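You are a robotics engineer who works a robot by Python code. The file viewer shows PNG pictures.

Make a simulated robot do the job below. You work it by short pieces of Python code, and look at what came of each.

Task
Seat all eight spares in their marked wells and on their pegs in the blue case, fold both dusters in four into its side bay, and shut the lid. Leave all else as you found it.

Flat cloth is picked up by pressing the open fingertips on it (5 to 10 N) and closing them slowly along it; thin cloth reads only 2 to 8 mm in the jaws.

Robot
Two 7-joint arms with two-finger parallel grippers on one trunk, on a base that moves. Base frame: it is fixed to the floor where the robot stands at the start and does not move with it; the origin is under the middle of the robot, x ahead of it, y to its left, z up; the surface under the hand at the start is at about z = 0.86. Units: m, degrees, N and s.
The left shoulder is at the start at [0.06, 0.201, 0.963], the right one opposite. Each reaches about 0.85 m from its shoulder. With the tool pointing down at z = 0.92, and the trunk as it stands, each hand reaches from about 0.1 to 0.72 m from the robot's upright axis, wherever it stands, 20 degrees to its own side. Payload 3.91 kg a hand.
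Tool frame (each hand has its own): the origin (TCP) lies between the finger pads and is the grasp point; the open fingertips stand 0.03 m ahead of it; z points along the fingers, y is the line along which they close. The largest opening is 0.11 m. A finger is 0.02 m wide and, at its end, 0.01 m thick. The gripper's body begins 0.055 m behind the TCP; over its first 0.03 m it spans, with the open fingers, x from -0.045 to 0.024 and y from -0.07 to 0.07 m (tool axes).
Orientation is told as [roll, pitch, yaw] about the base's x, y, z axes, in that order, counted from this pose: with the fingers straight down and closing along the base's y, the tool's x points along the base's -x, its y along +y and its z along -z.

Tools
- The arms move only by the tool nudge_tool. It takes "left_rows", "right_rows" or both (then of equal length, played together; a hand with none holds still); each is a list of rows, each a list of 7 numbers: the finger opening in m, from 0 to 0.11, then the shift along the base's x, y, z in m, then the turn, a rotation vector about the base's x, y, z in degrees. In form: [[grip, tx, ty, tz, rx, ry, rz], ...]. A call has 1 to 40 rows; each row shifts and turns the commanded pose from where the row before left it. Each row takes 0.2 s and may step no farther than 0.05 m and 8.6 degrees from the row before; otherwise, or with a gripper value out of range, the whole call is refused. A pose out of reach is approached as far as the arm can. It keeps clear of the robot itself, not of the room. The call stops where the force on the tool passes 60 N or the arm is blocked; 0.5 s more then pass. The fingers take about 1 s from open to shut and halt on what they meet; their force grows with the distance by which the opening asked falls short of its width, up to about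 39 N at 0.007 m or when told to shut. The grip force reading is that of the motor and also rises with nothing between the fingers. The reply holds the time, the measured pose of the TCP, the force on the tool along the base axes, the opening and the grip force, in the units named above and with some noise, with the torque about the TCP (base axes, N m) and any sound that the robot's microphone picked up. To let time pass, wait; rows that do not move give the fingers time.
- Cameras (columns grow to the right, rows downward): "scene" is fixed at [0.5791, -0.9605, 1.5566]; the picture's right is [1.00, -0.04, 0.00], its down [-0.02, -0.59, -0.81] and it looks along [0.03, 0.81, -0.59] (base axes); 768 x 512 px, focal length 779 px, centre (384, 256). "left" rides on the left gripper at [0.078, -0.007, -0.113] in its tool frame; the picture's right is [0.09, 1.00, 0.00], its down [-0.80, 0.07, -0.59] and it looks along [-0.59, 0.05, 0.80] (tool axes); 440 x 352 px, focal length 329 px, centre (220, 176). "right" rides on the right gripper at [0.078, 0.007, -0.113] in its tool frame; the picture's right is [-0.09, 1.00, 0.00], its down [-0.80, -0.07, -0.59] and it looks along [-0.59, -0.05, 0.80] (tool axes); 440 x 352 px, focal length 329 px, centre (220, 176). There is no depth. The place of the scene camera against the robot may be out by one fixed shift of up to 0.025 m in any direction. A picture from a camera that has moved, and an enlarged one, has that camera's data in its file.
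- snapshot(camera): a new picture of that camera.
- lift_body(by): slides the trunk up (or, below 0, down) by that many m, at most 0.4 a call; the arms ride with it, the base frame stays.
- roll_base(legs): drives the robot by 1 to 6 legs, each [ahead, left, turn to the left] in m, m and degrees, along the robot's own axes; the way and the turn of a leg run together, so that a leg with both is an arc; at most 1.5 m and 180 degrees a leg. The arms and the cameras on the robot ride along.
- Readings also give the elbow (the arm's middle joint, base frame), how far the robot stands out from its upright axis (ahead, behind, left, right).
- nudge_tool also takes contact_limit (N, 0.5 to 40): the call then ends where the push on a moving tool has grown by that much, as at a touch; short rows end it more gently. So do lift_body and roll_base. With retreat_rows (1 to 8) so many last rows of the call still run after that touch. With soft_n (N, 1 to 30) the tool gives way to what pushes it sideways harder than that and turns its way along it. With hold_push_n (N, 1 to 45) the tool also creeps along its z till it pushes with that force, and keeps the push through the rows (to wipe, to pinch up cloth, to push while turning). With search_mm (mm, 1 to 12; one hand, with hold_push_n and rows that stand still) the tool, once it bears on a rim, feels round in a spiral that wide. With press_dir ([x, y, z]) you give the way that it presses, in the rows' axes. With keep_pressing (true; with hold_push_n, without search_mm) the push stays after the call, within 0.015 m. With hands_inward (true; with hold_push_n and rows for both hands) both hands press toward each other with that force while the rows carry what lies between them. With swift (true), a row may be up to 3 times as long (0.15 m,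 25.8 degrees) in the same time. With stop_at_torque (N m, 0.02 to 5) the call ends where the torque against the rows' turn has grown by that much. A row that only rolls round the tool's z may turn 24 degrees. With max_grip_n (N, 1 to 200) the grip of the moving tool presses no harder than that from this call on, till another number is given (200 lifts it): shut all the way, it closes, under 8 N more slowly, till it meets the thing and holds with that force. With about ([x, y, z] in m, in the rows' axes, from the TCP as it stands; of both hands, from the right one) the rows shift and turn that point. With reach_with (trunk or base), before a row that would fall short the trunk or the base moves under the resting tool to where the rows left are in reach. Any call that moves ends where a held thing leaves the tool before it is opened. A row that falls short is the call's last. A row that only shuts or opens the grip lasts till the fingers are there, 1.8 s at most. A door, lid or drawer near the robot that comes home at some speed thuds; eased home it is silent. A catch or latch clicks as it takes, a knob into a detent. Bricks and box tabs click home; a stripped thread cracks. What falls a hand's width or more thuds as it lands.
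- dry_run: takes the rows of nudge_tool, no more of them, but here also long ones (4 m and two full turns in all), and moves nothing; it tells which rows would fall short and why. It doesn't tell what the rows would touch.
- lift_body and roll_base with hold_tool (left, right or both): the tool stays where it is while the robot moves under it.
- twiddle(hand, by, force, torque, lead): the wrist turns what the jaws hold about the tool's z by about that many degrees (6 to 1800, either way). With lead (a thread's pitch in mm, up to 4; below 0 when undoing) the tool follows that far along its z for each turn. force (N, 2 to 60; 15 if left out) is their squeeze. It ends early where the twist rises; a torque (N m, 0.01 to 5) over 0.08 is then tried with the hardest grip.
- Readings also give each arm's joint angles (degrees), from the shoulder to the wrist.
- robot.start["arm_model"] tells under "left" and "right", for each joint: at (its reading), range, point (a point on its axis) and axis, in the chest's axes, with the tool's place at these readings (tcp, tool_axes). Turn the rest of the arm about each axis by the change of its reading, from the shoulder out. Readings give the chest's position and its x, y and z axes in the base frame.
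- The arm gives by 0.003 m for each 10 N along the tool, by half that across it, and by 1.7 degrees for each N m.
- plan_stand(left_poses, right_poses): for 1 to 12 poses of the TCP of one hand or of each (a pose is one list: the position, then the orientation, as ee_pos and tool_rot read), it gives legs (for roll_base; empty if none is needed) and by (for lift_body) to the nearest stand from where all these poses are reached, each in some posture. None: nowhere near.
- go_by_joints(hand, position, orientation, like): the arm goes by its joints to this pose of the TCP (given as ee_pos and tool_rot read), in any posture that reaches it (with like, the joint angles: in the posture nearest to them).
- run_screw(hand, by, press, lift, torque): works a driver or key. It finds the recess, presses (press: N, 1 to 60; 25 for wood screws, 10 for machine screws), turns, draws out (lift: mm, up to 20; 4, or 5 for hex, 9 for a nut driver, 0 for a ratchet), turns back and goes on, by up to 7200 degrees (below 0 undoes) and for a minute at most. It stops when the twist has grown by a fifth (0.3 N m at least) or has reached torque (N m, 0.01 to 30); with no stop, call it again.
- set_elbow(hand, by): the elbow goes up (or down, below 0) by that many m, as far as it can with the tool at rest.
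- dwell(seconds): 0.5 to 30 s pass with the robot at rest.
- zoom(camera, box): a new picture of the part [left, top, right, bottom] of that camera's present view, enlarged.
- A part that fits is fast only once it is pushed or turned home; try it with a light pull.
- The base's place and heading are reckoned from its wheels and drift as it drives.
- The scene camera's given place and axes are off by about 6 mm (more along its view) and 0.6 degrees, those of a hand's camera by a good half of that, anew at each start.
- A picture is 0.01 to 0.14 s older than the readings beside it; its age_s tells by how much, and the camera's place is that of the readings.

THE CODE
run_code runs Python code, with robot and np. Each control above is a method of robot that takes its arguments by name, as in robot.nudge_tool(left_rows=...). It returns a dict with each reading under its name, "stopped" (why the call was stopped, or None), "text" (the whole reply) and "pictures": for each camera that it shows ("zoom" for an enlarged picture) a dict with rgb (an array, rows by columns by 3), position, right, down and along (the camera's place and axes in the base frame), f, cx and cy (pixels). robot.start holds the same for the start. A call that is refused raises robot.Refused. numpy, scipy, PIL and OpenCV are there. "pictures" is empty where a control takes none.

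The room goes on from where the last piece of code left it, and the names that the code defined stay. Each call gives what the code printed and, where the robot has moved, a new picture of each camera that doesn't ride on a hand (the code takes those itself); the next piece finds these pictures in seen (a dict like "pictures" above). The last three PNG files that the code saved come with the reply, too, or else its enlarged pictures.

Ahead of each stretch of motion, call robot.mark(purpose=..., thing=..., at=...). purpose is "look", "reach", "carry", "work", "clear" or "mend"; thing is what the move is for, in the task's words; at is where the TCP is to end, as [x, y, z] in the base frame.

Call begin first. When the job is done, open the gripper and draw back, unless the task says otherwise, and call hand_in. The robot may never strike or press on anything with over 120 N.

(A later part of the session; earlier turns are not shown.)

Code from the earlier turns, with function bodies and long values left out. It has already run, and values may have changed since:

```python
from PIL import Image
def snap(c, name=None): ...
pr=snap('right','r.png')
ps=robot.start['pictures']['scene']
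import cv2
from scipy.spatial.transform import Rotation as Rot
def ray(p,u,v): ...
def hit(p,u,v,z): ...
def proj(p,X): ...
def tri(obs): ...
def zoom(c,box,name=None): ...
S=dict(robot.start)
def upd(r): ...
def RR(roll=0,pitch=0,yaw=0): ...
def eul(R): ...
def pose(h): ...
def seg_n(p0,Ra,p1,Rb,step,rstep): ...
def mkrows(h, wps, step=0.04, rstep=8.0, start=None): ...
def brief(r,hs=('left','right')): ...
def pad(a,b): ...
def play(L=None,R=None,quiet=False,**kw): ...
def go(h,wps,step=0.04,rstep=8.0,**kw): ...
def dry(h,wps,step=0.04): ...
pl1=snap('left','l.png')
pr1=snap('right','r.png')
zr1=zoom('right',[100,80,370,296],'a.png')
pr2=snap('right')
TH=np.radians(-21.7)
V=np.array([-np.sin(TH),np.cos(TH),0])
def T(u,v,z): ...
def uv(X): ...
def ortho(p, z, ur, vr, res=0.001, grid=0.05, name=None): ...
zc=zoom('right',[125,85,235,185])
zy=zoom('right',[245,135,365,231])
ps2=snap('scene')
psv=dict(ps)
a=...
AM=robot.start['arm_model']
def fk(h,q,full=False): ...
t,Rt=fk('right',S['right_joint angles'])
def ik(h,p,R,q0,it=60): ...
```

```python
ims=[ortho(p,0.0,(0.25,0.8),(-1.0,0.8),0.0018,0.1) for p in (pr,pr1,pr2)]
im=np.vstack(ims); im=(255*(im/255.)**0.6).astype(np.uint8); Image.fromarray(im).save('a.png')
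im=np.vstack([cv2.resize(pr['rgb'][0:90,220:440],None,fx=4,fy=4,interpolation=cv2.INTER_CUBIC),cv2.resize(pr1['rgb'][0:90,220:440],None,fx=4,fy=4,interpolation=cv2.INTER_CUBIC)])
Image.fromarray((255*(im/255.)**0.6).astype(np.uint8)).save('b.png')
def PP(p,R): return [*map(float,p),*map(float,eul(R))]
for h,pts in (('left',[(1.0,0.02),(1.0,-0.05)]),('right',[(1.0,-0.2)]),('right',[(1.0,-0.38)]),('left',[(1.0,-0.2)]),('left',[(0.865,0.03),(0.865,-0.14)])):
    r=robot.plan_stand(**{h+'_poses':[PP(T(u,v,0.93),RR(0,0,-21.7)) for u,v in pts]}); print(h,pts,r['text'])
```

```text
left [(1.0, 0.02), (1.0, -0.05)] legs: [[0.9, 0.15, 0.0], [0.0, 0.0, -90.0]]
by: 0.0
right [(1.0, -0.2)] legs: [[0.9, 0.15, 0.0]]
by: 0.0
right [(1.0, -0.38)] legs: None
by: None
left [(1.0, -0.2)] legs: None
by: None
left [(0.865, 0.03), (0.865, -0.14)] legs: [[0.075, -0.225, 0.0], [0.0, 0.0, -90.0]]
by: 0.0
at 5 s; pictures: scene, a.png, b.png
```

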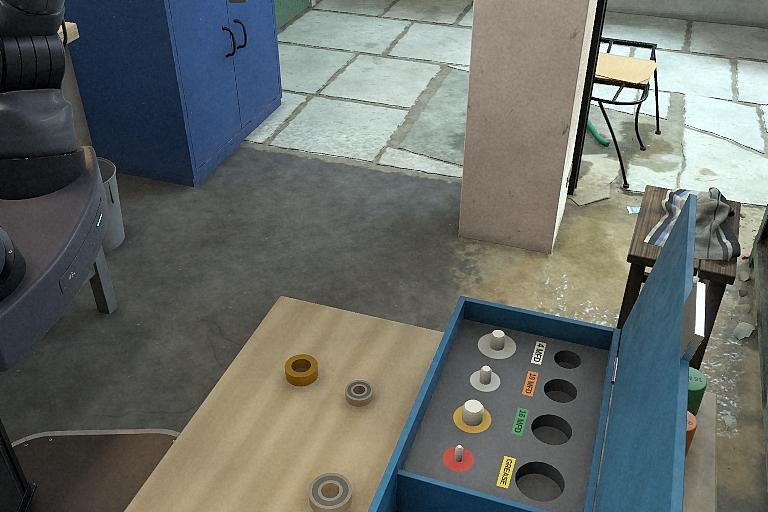

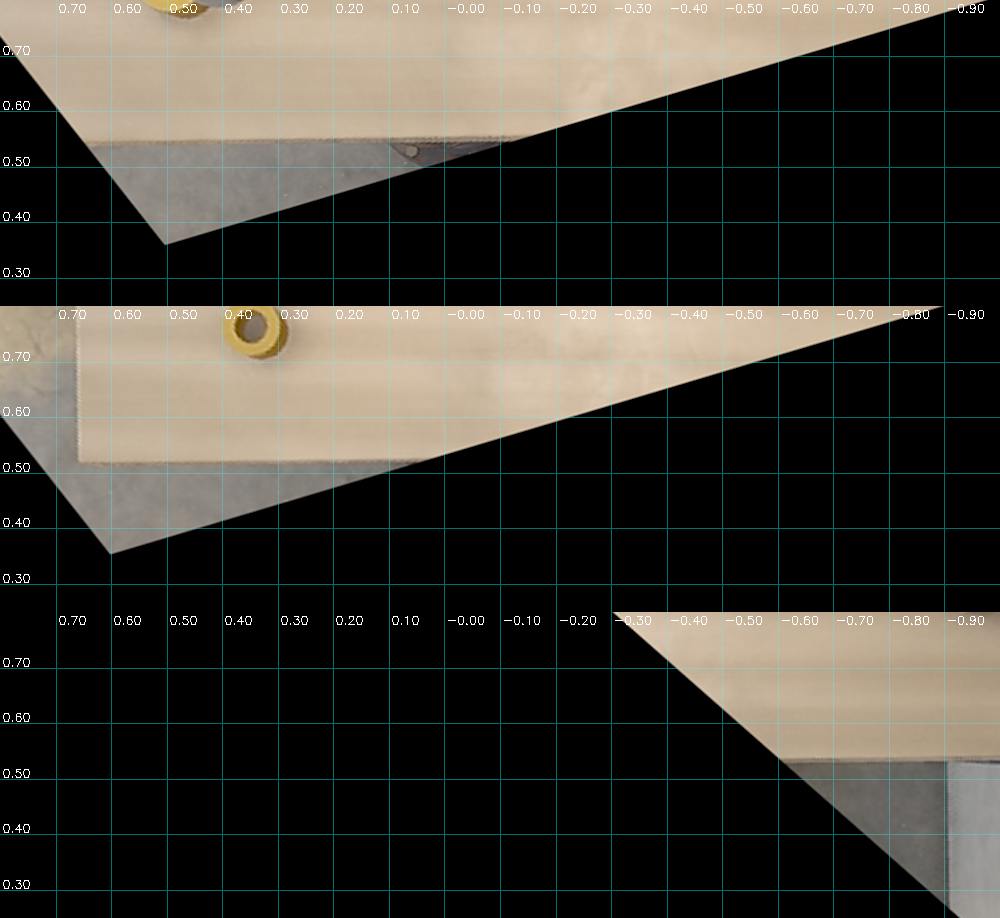

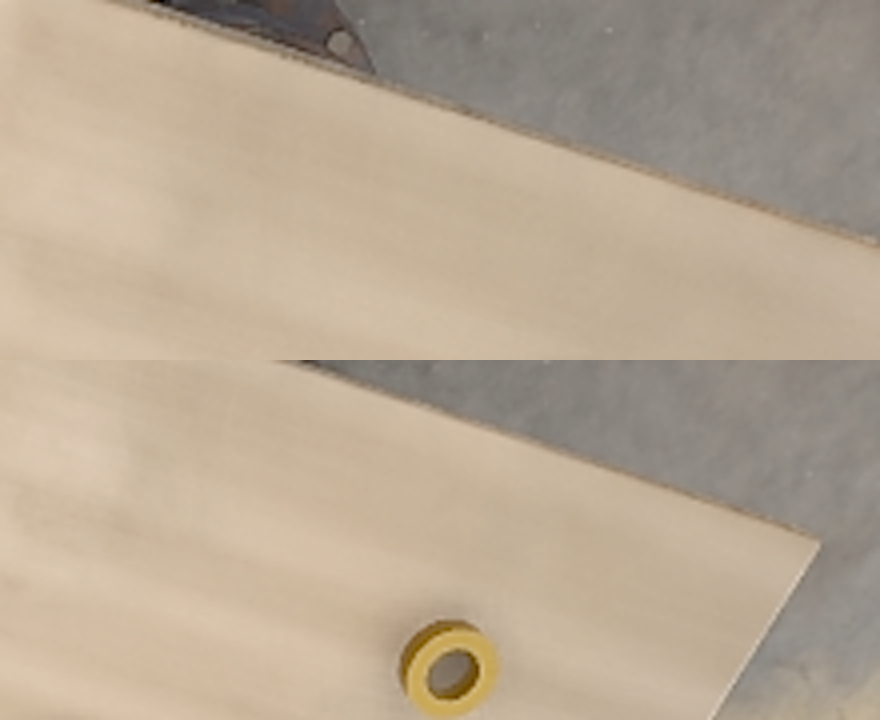

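```python
robot.mark(purpose='look',thing='floor in front of the table',at=[0.40,0.0,1.30])
go('left',[([0.40,0.0,1.30],RR(0,0,-100))])
pl2=snap('left'); Image.fromarray((255*(pl2['rgb']/255.)**0.8).astype(np.uint8)).resize((1100,880),Image.LANCZOS).save('a.png')
im=ortho(pl2,0.0,(0.0,0.9),(-1.0,0.3),0.0015,0.1); Image.fromarray((255*(im/255.)**0.6).astype(np.uint8)).save('b.png')
```

```text
t 8.9 stopped: None
  left [0.3993, 0.0019, 1.3001] [-0.2, 0.1, -99.9] F [0.0, 0.2, -0.2] M [-0.02, 0.01, 0.0] w 0.11 gf 0.1 q [-30.8, 27.8, 20.6, 65.1, -22.7, 104.0, -51.9]
  > left joints allow a turn about the tool's z of: [130.0, -240.0]
at 9 s; pictures: scene, a.png, b.png
```

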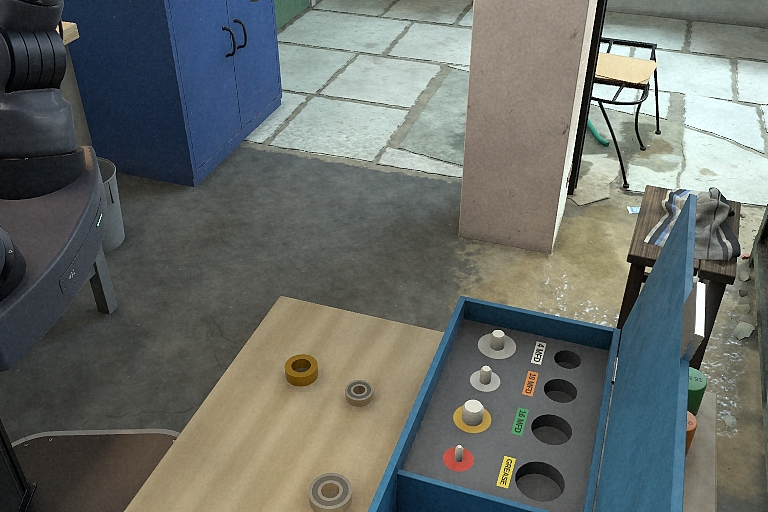

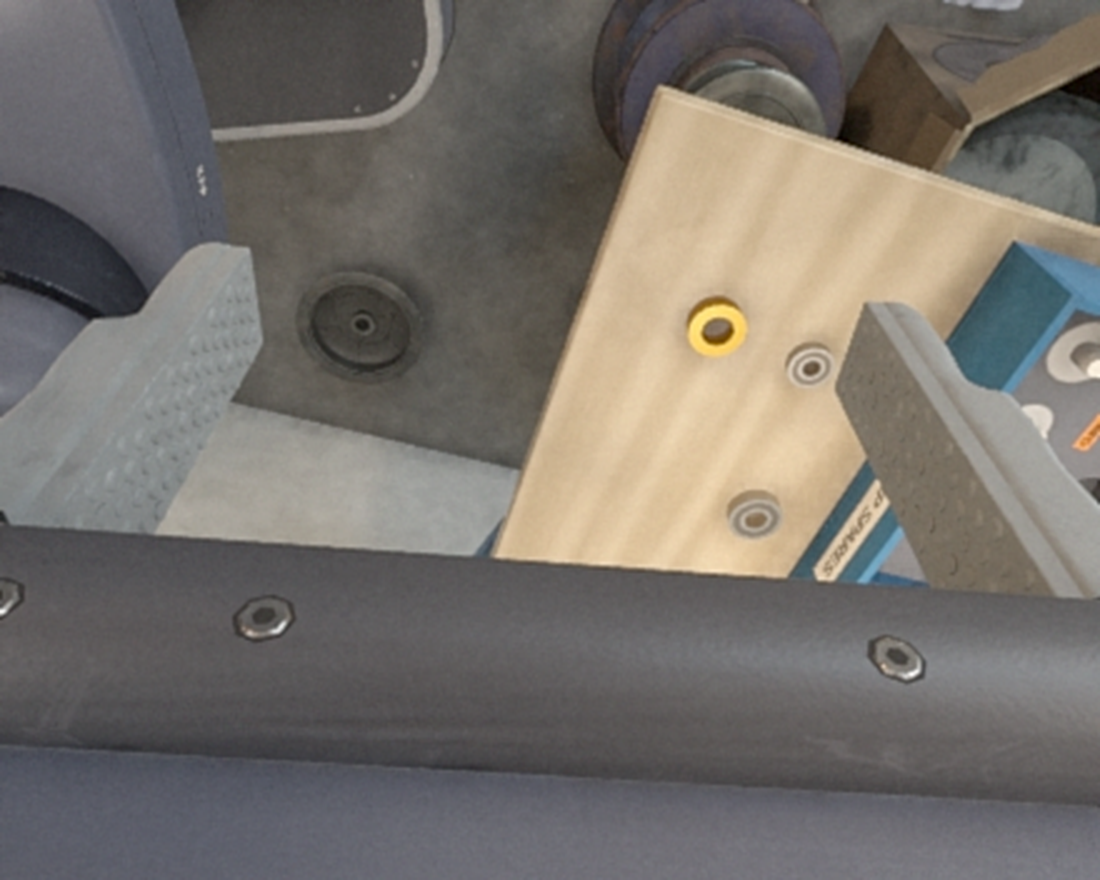

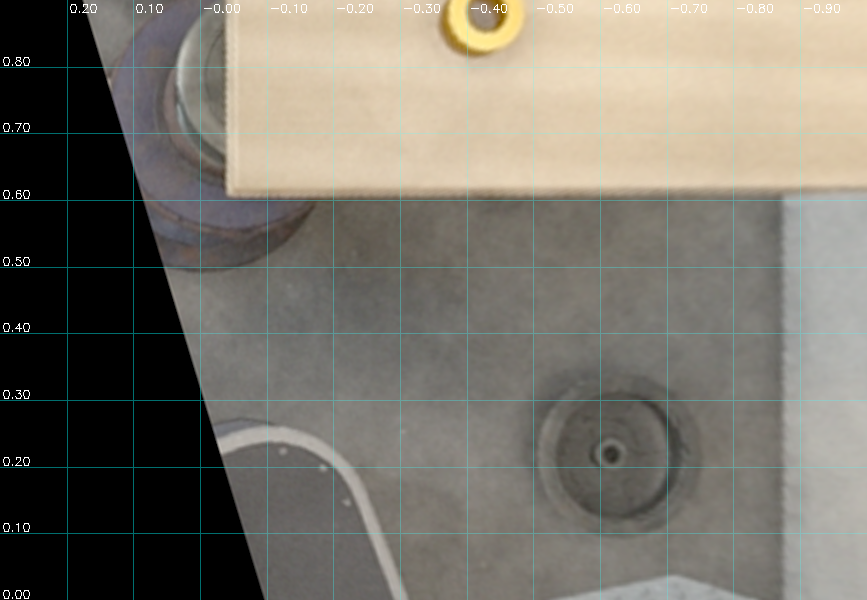

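```python
zw=zoom('left',[105,95,185,159]); Image.fromarray((255*(zw['rgb']/255.)**0.6).astype(np.uint8)).resize((880,704),Image.LANCZOS).save('a.png')
zb=zoom('left',[70,0,210,112]); Image.fromarray((255*(zb['rgb']/255.)**0.7).astype(np.uint8)).resize((880,704),Image.LANCZOS).save('b.png')
for z in (0,0.15,0.2,0.25,0.3,0.35):
    print(z,'right edge',hit(pl2,100,55.5,z),hit(pl2,145,52,z),'front',hit(pl2,177,5,z),hit(pl2,182,3,z),'left edge',hit(ps,100,430,z))
print('chest',[hit(pl2,u,v,0.9) for u,v in((68,0),(82,48),(90,92))])
for h,pts in (('right',[(0.6,-0.8),(0.8,-0.8)]),('left',[(0.7,-0.8),(0.85,-0.8)]),('right',[(0.9,-0.55)]),('left',[(0.9,-0.55)])):
    r=robot.plan_stand(**{h+'_poses':[PP(T(u,v,0.93),RR(0,0,-21.7)) for u,v in pts]}); print(h,pts,r['text'].replace('\n',' '), uv([*r['legs'][0][:2],0]) if r['legs'] else None)
```

```text
0 right edge [-0.1358 -0.2902  0.    ] [ 0.0561 -0.292   0.    ] front [ 0.2179 -0.1286  0.    ] [ 0.2382 -0.1234  0.    ] left edge [-0.1012  0.4261  0.    ]
0.15 right edge [-0.0781 -0.251   0.15  ] [ 0.0933 -0.2526  0.15  ] front [ 0.238  -0.1065  0.15  ] [ 0.2562 -0.1019  0.15  ] left edge [-0.0356  0.2924  0.15  ]
0.2 right edge [-0.0589 -0.2379  0.2   ] [ 0.1058 -0.2394  0.2   ] front [ 0.2447 -0.0992  0.2   ] [ 0.2621 -0.0947  0.2   ] left edge [-0.0138  0.2479  0.2   ]
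0.25 right edge [-0.0397 -0.2248  0.25  ] [ 0.1182 -0.2263  0.25  ] front [ 0.2514 -0.0918  0.25  ] [ 0.2681 -0.0875  0.25  ] left edge [0.0081 0.2034 0.25  ]
0.3 right edge [-0.0205 -0.2117  0.3   ] [ 0.1306 -0.2131  0.3   ] front [ 0.2581 -0.0844  0.3   ] [ 0.2741 -0.0803  0.3   ] left edge [0.0299 0.1588 0.3   ]
0.35 right edge [-0.0013 -0.1987  0.35  ] [ 0.1431 -0.2     0.35  ] front [ 0.2648 -0.0771  0.35  ] [ 0.2801 -0.0731  0.35  ] left edge [0.0518 0.1143 0.35  ]
chest [array([0.1884, 0.0229, 0.9   ]), array([ 0.1863, -0.0416,  0.9   ]), array([ 0.1762, -0.1104,  0.9   ])]
right [(0.6, -0.8), (0.8, -0.8)] legs: None by: None None
left [(0.7, -0.8), (0.85, -0.8)] legs: None by: None None
right [(0.9, -0.55)] legs: None by: None None
left [(0.9, -0.55)] legs: None by: None None
at 9 s; pictures: scene, a.png, b.png
```

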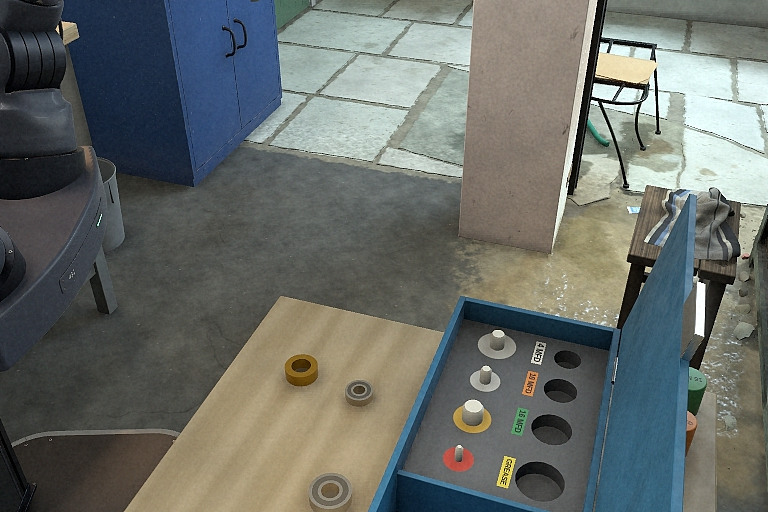

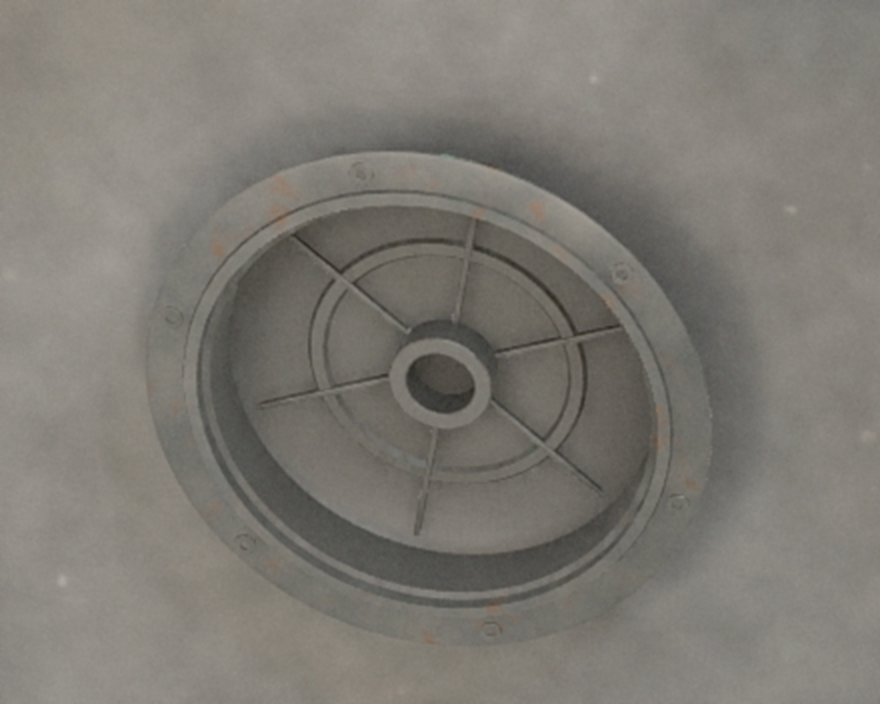

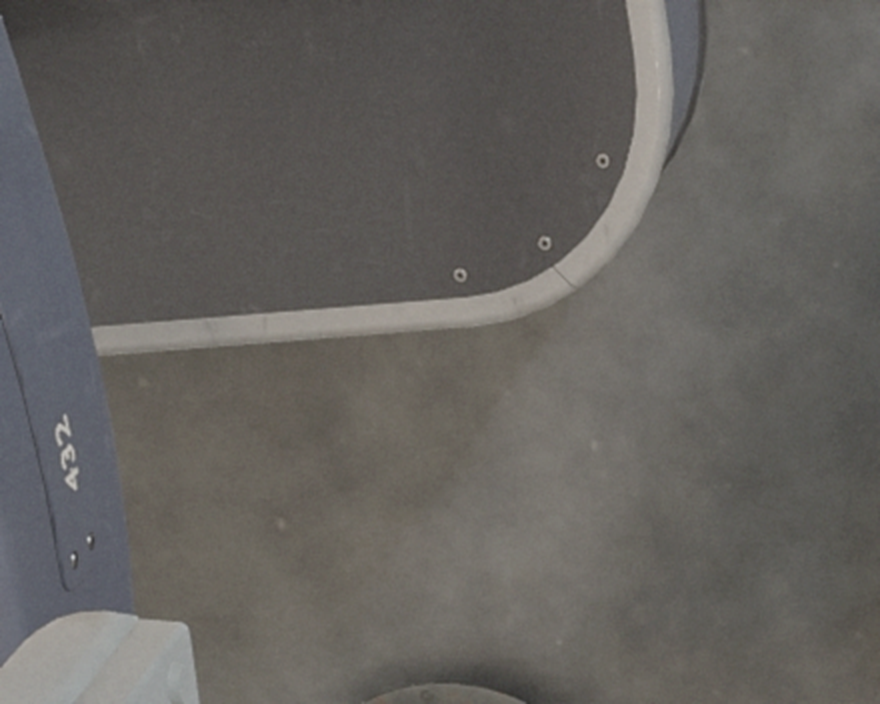

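```python
print('chest corner bottom',tri([(psv,40,455),(ps2,5,371)]))
print('panel corner',tri([(psv,89,377),(ps2,62.5,293)]))
def to_chest(p,R,st,zc=1.1224):
    a=np.radians(st[2])+TH; Rz=Rot.from_euler('z',a).as_matrix()
    o=T(st[0],st[1],zc); return Rz.T@(p-o),Rz.T@R
def RT(yaw=0,tilt=0,roll=0):
    # table-frame yaw; tilt>0 leans fingers away from the camera side (forward)
    return Rot.from_euler('z',yaw-21.7,degrees=True).as_matrix()@RR(roll,-tilt,0)
st=(0.16,-0.17,62)
q0=S['right_joint angles']
for n,p,R in [('yel',T(.55,-.02,.893),RT(30)),('yelup',T(.55,-.02,1.0),RT(30)),('big',T(.66,-.19,.893),RT(0)),('peg1',T(.775,.03,.92),RT(0)),('well1',T(.865,.035,.93),RT(0,5)),('well4',T(.865,-.14,.93),RT(0,5)),
  ('green',T(1.01,.02,.925),RT(0,15)),('green',T(1.01,.02,.925),RT(15,15)),('deep',T(1.0,-.2,.888),RT(0,5)),('grease',T(.99,-.38,.92),RT(-20,15)),('lidopen',T(.97,-.15,1.15),Rot.from_rotvec(-V*np.radians(35)).as_matrix()@RT(90)),('lidshut',T(.70,-.15,.95),Rot.from_rotvec(-V*np.radians(60)).as_matrix()@RT(90)),
  ('lidopen',T(.97,-.15,1.15),Rot.from_rotvec(-V*np.radians(35)).as_matrix()@RT(-90)),('lidshut',T(.70,-.15,.95),Rot.from_rotvec(-V*np.radians(60)).as_matrix()@RT(-90)),('ydust',T(.85,-.55,.89),RT(-30,5))]:
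    q,e=ik('right',*to_chest(p,R,st),q0,200); print(n,np.round(q),round(e,4), uv(R[:,2]))
```

```text
chest corner bottom (array([ 0.1383, -0.2487,  0.8707]), [array([-0.6,  0.3]), array([ 0.6, -0.2])])
panel corner (array([ 0.1755, -0.1203,  0.8894]), [array([-0.1,  0.1]), array([0., 0.])])
yel [ -8.  32. -29. 131. -17.  15.  33.] 0.0 [ 0.  0. -1.]
yelup [-16.  10. -27. 129. -24.  41.  39.] 0.0 [ 0.  0. -1.]
big [ 24.  24. -39. 126.  14.  18.  -9.] 0.0 [ 0.  0. -1.]
peg1 [  9.  43. -32.  86.   6.  45.  26.] 0.0001 [ 0.  0. -1.]
well1 [ 15.  50. -34.  67.   9.  52.  22.] 0.0 [ 0.0872  0.     -0.9962]
well4 [ 26.  39. -40.  83.  18.  44.  -3.] 0.0 [ 0.0872  0.     -0.9962]
green [ 32.  68. -37.  23.  15.  64.  19.] 0.0 [ 0.2588  0.     -0.9659]
green [ 33.  66. -34.  26.  16.  62.   1.] 0.0002 [ 0.25    0.067  -0.9659]
deep [ 48.  62. -40.  36.  29.  66.  -8.] 0.0 [ 0.0872  0.     -0.9962]
grease [ 59.  54. -46.  48.  38.  54. -10.] 0.0001 [ 0.2432 -0.0885 -0.9659]
lidopen [ 26.  21. -32.  71.  -7.  40. -79.] 0.0 [ 0.5736 -0.     -0.8192]
lidshut [  12.   40.  -36.  147. -162.   71.  102.] 0.0 [ 0.866  0.    -0.5  ]
lidopen [ 13.  26. -53.  71.  11.  40.  90.] 0.0 [ 0.5736 -0.     -0.8192]
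lidshut [ 83.  42.  42. 147.  20. -88.  55.] 0.0 [ 0.866  0.    -0.5  ]
ydust [ 76.  54. -51.  56.  51.  62. -28.] 0.0001 [ 0.0755 -0.0436 -0.9962]
at 9 s; pictures: none, as the robot has not moved
```

```python
print('shield',uv(hit(pl2,144,131,0.03)),uv(hit(pl2,146,109,0.03)),uv(hit(pl2,148,109,0.0)))
def leg_to(st):
    x,y,hd=S['robot x, y, heading']; P=T(st[0],st[1],0); d=Rot.from_euler('z',-hd,degrees=True).apply(P-[x,y,0])
    th=st[2]-21.7-hd; k=np.sinc(np.radians(th)/2/np.pi)
    w=Rot.from_euler('z',-th/2,degrees=True).apply(d)/k
    return [float(w[0]),float(w[1]),float(th)]
def stand():
    x,y,hd=S['robot x, y, heading']; a=uv([x,y,0]); return (round(a[0],4),round(a[1],4),round(hd+21.7,2))
lg=leg_to((0.15,-0.135,62)); print(lg)
robot.mark(purpose='reach',thing='blue case and spares',at=T(0.74,-0.135,1.36).tolist())
r=upd(robot.roll_base(legs=[lg])); brief(r); print(stand(),r['stands out'],r['chest position'])
pr3=snap('right');pl3=snap('left')
Image.fromarray(pr3['rgb']).resize((1100,880),Image.LANCZOS).save('a.png');Image.fromarray(pl3['rgb']).resize((1100,880),Image.LANCZOS).save('b.png')
```

```text
shield [ 0.2179 -0.6053  0.03  ] [ 0.2087 -0.4901  0.03  ] [ 0.2146 -0.5029  0.    ]
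[0.018004667685458112, -0.20587424871364116, 40.4]
t 11.8 stopped: None
  left [0.389, 0.0778, 1.3004] [-0.2, 0.1, -59.5] F [0.2, -0.2, 0.0] M [0.02, 0.03, 0.0] w 0.11 gf 0.0 q [-30.9, 27.8, 20.7, 65.0, -22.7, 104.0, -52.0]
  right [0.6358, -0.3952, 1.3615] [0.0, -3.0, -17.5] F [-0.2, -0.1, 0.1] M [0.03, -0.02, 0.0] w 0.11 gf 0.0 q [-4.2, -0.1, -36.6, 53.8, -19.4, 111.0, 15.8]
(np.float64(0.149), np.float64(-0.1389), 62.1) [0.47, 0.29, 0.31, 0.57] [0.0887, -0.1825, 1.1224]
at 12 s; pictures: scene, a.png, b.png
```

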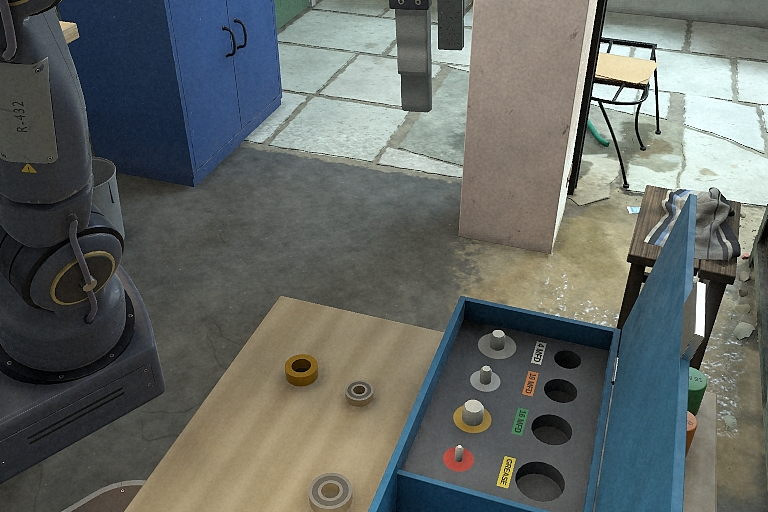

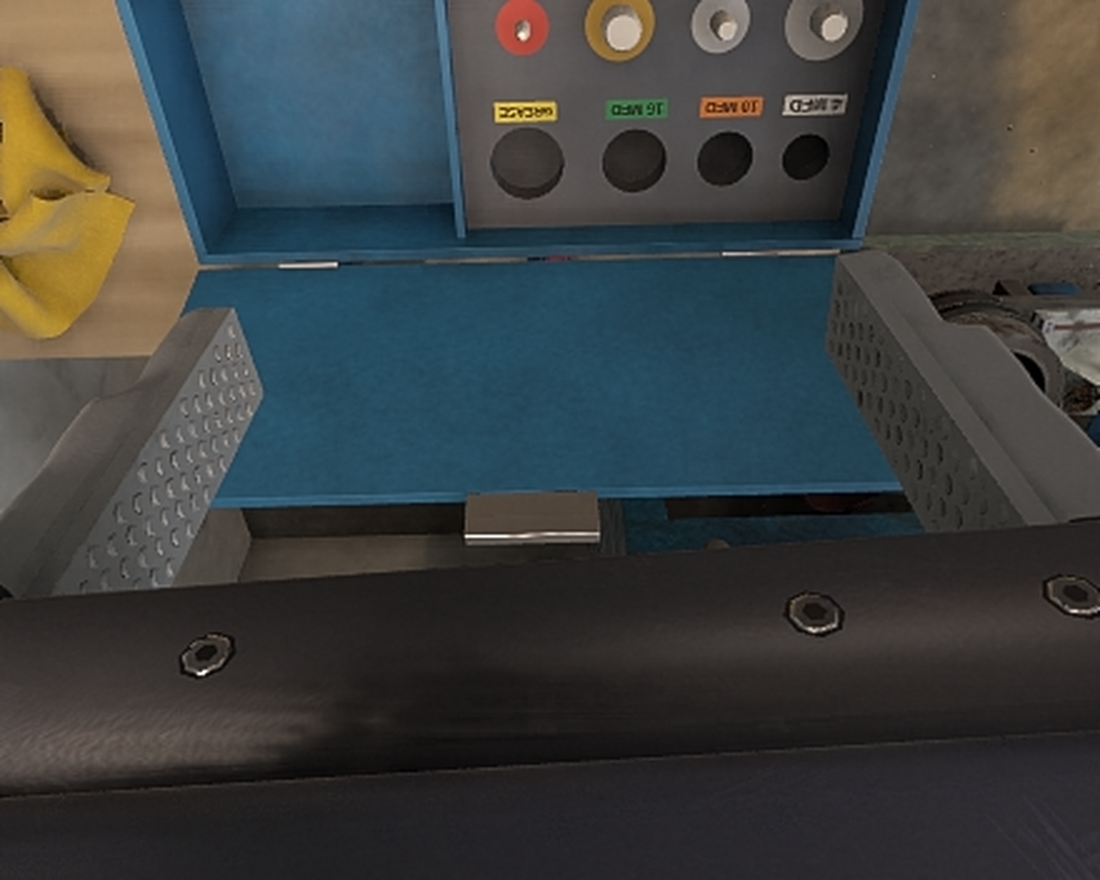

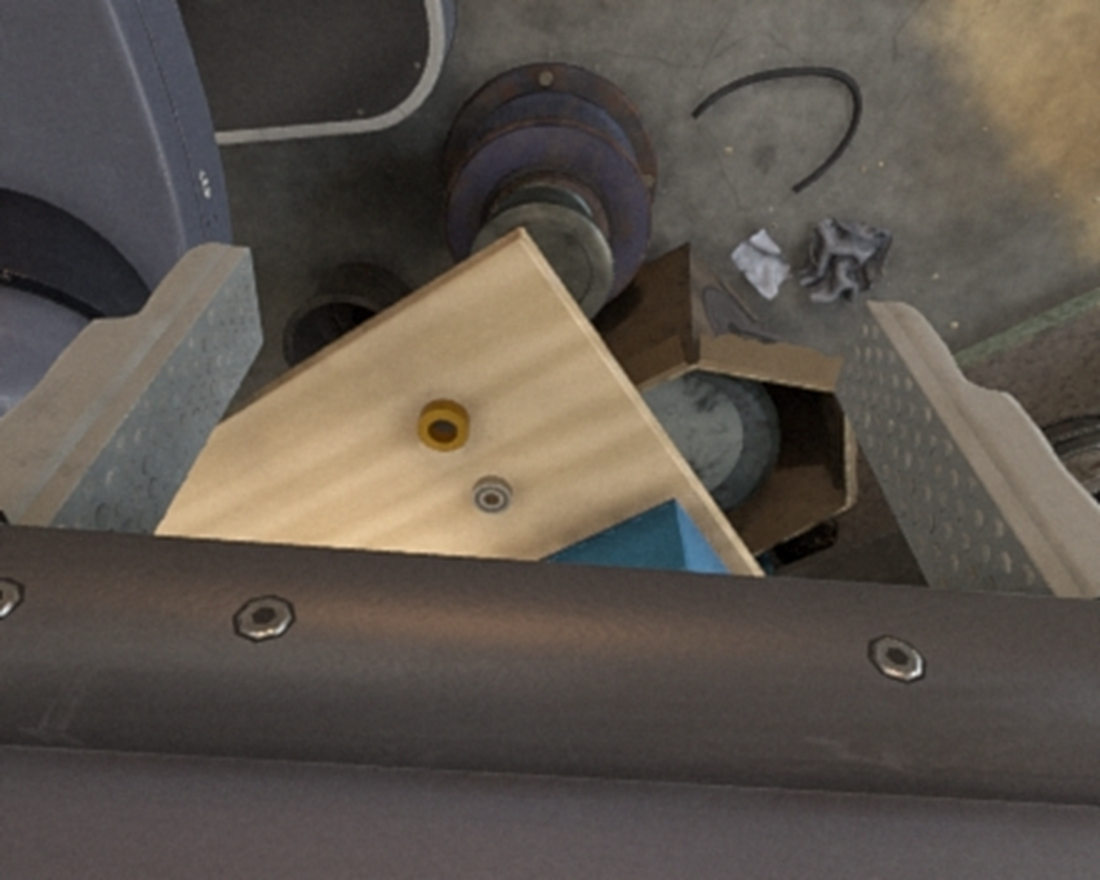

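```python
def hires(c,box,k):
    # mosaic of enlarged pictures, k times
    W,H=(768,512) if c=='scene' else (440,352)
    tw,th=W/k,H/k
    nx=int(np.ceil((box[2]-box[0])/tw-1e-6));ny=int(np.ceil((box[3]-box[1])/th-1e-6))
    x0=min(box[0],W-nx*tw);y0=min(box[1],H-ny*th); x0=max(x0,0);y0=max(y0,0)
    out=None
    for j in range(ny):
        for i in range(nx):
            z=robot.zoom(camera=c,box=[x0+i*tw,y0+j*th,x0+(i+1)*tw,y0+(j+1)*th])['pictures']['zoom']
            if out is None:
                out={kk:vv for kk,vv in z.items() if kk!='rgb'}; out['rgb']=np.zeros((ny*H,nx*W,3),np.uint8)
            else:
                assert abs(z['cx']+i*W-out['cx'])<0.6 and abs(z['cy']+j*H-out['cy'])<0.6,(z['cx']+i*W,out['cx'],z['cy']+j*H,out['cy'],z['f'],out['f'])
            out['rgb'][j*H:(j+1)*H,i*W:(i+1)*W]=z['rgb']
    out['cam']=c
    if c!='scene': out['tp']=pose(c); out['w']=S[c+'_width']
    return out
def save(p,name,g=1.0):
    im=p['rgb'] if isinstance(p,dict) else p
    Image.fromarray((255*(im/255.)**g).astype(np.uint8)).save(name)
H3=hires('right',[40,0,370,264],4); print(H3['rgb'].shape,{k:v for k,v in H3.items() if k!='rgb'}); save(H3,'a.png',0.8)
HS=hires('scene',[384,170,768,512],4); print(HS['rgb'].shape,{k:v for k,v in HS.items() if k!='rgb'}); save(HS,'b.png',0.8)
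```

```text
(1056, 1320, 3) {'position': array([ 0.5572, -0.3631,  1.4697]), 'right': array([0.3834, 0.9236, 0.0043]), 'down': array([ 0.7116, -0.2984,  0.6362]), 'along': array([ 0.5888, -0.2407, -0.7716]), 'f': 1317.3, 'cx': 720.0, 'cy': 704.0, 'age_s': 0.053, 'cam': 'right', 'tp': (array([ 0.6358, -0.3952,  1.3615]), array([[-0.9524,  0.3007,  0.0499],
       [ 0.3003,  0.9537, -0.0157],
       [-0.0523,  0.    , -0.9986]])), 'w': 0.11}
(1536, 1536, 3) {'position': array([ 0.579 , -0.9605,  1.5566]), 'right': array([ 0.9992, -0.0401,  0.    ]), 'down': array([-0.0238, -0.5915, -0.806 ]), 'along': array([ 0.0323,  0.8053, -0.592 ]), 'f': 3114.9, 'cx': 0.0, 'cy': 512.0, 'age_s': 0.066, 'cam': 'scene'}
at 12 s; pictures: a.png, b.png
```

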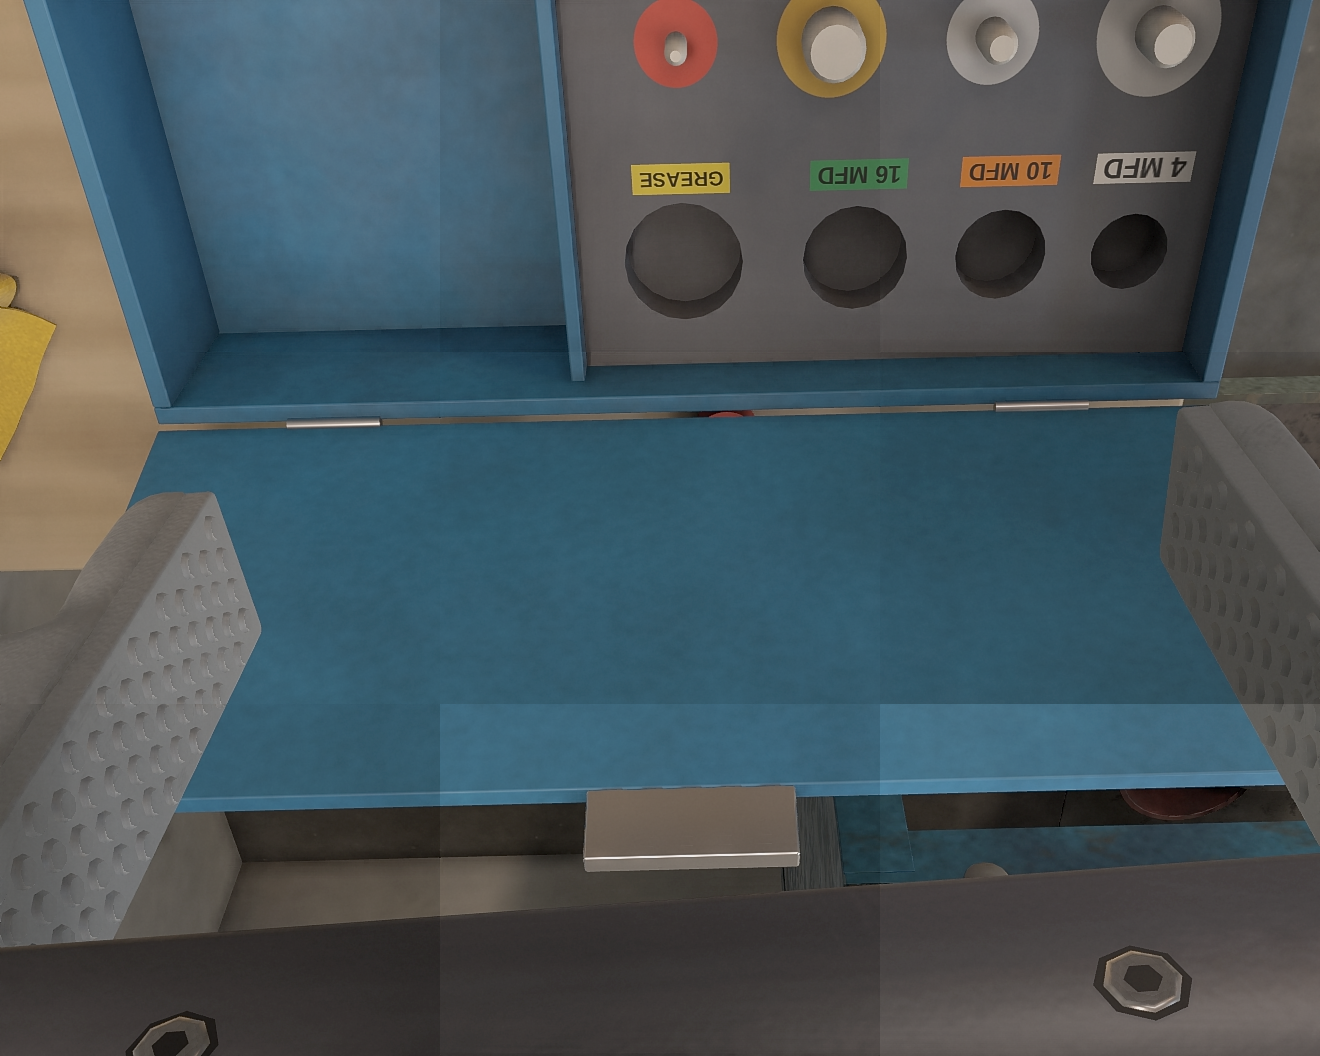

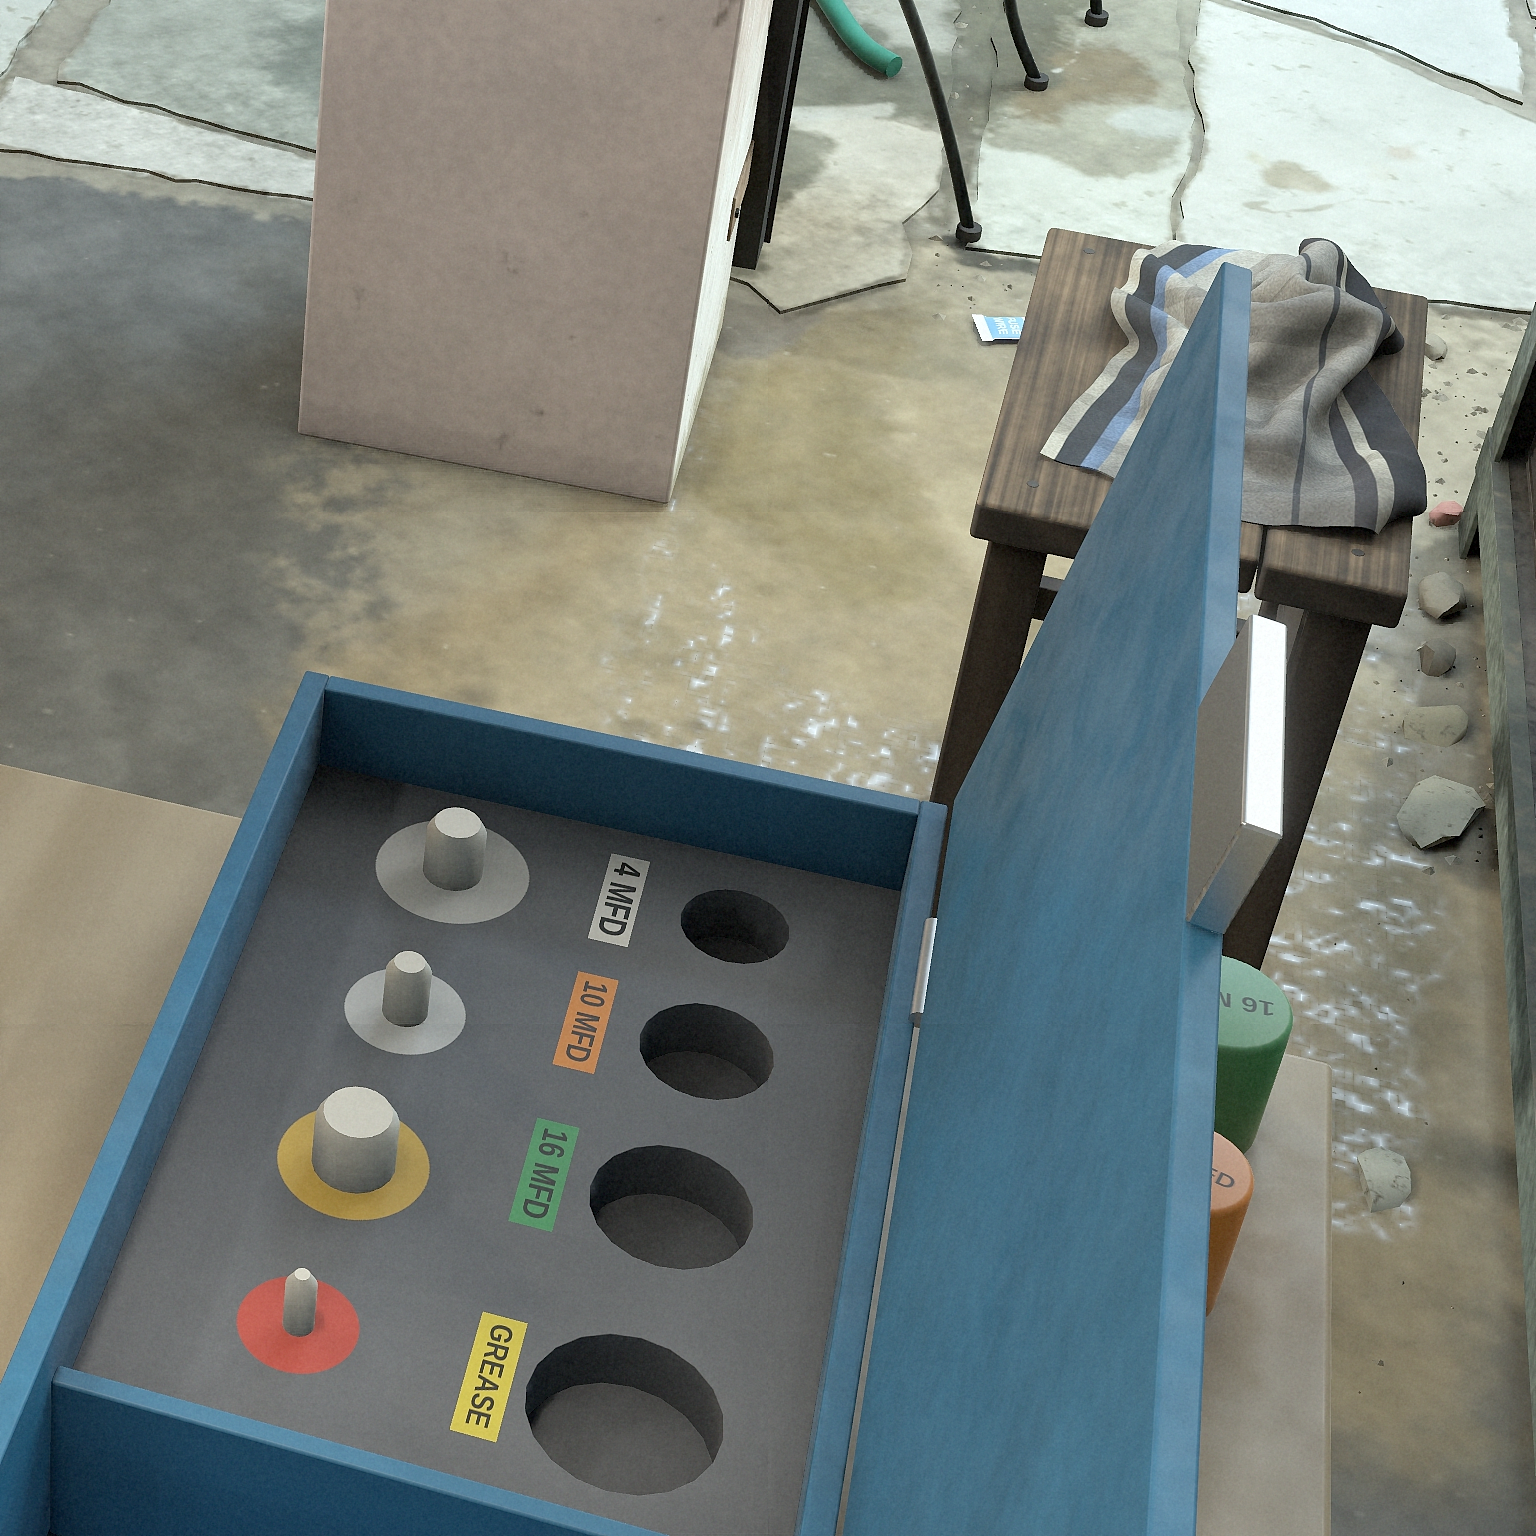

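```python
ZF=zoom('scene',[350,0,542,128]); im=ZF['rgb'].copy()
p,R=pose('right')
for y in (-0.065,-0.055,0.055,0.065):
    for x in (-0.01,0.01):
        q=proj(ZF,p+R@[x,y,0.03]); cv2.circle(im,tuple(int(a) for a in q),2,(255,0,0),-1); print(x,y,q)
save(im,'a.png')
HL3=hires('left',[110,70,330,246],4); save(HL3,'b.png',0.8)
HS0=hires('scene',[256,280,448,512],4); save(HS0,'c.png',0.9); print(HS0['cx'],HS0['cy'])
```

```text
-0.01 -0.065 [299.5392 352.1519]
0.01 -0.065 [187.2781 345.1883]
-0.01 -0.055 [312.1976 329.0791]
0.01 -0.055 [201.4136 322.4172]
-0.01 0.055 [430.8233 112.8565]
0.01 0.055 [334.0568 108.7398]
-0.01 0.065 [440.0302  96.0748]
0.01 0.065 [344.3649  92.1343]
512.0 0.0
at 12 s; pictures: a.png, b.png, c.png
```

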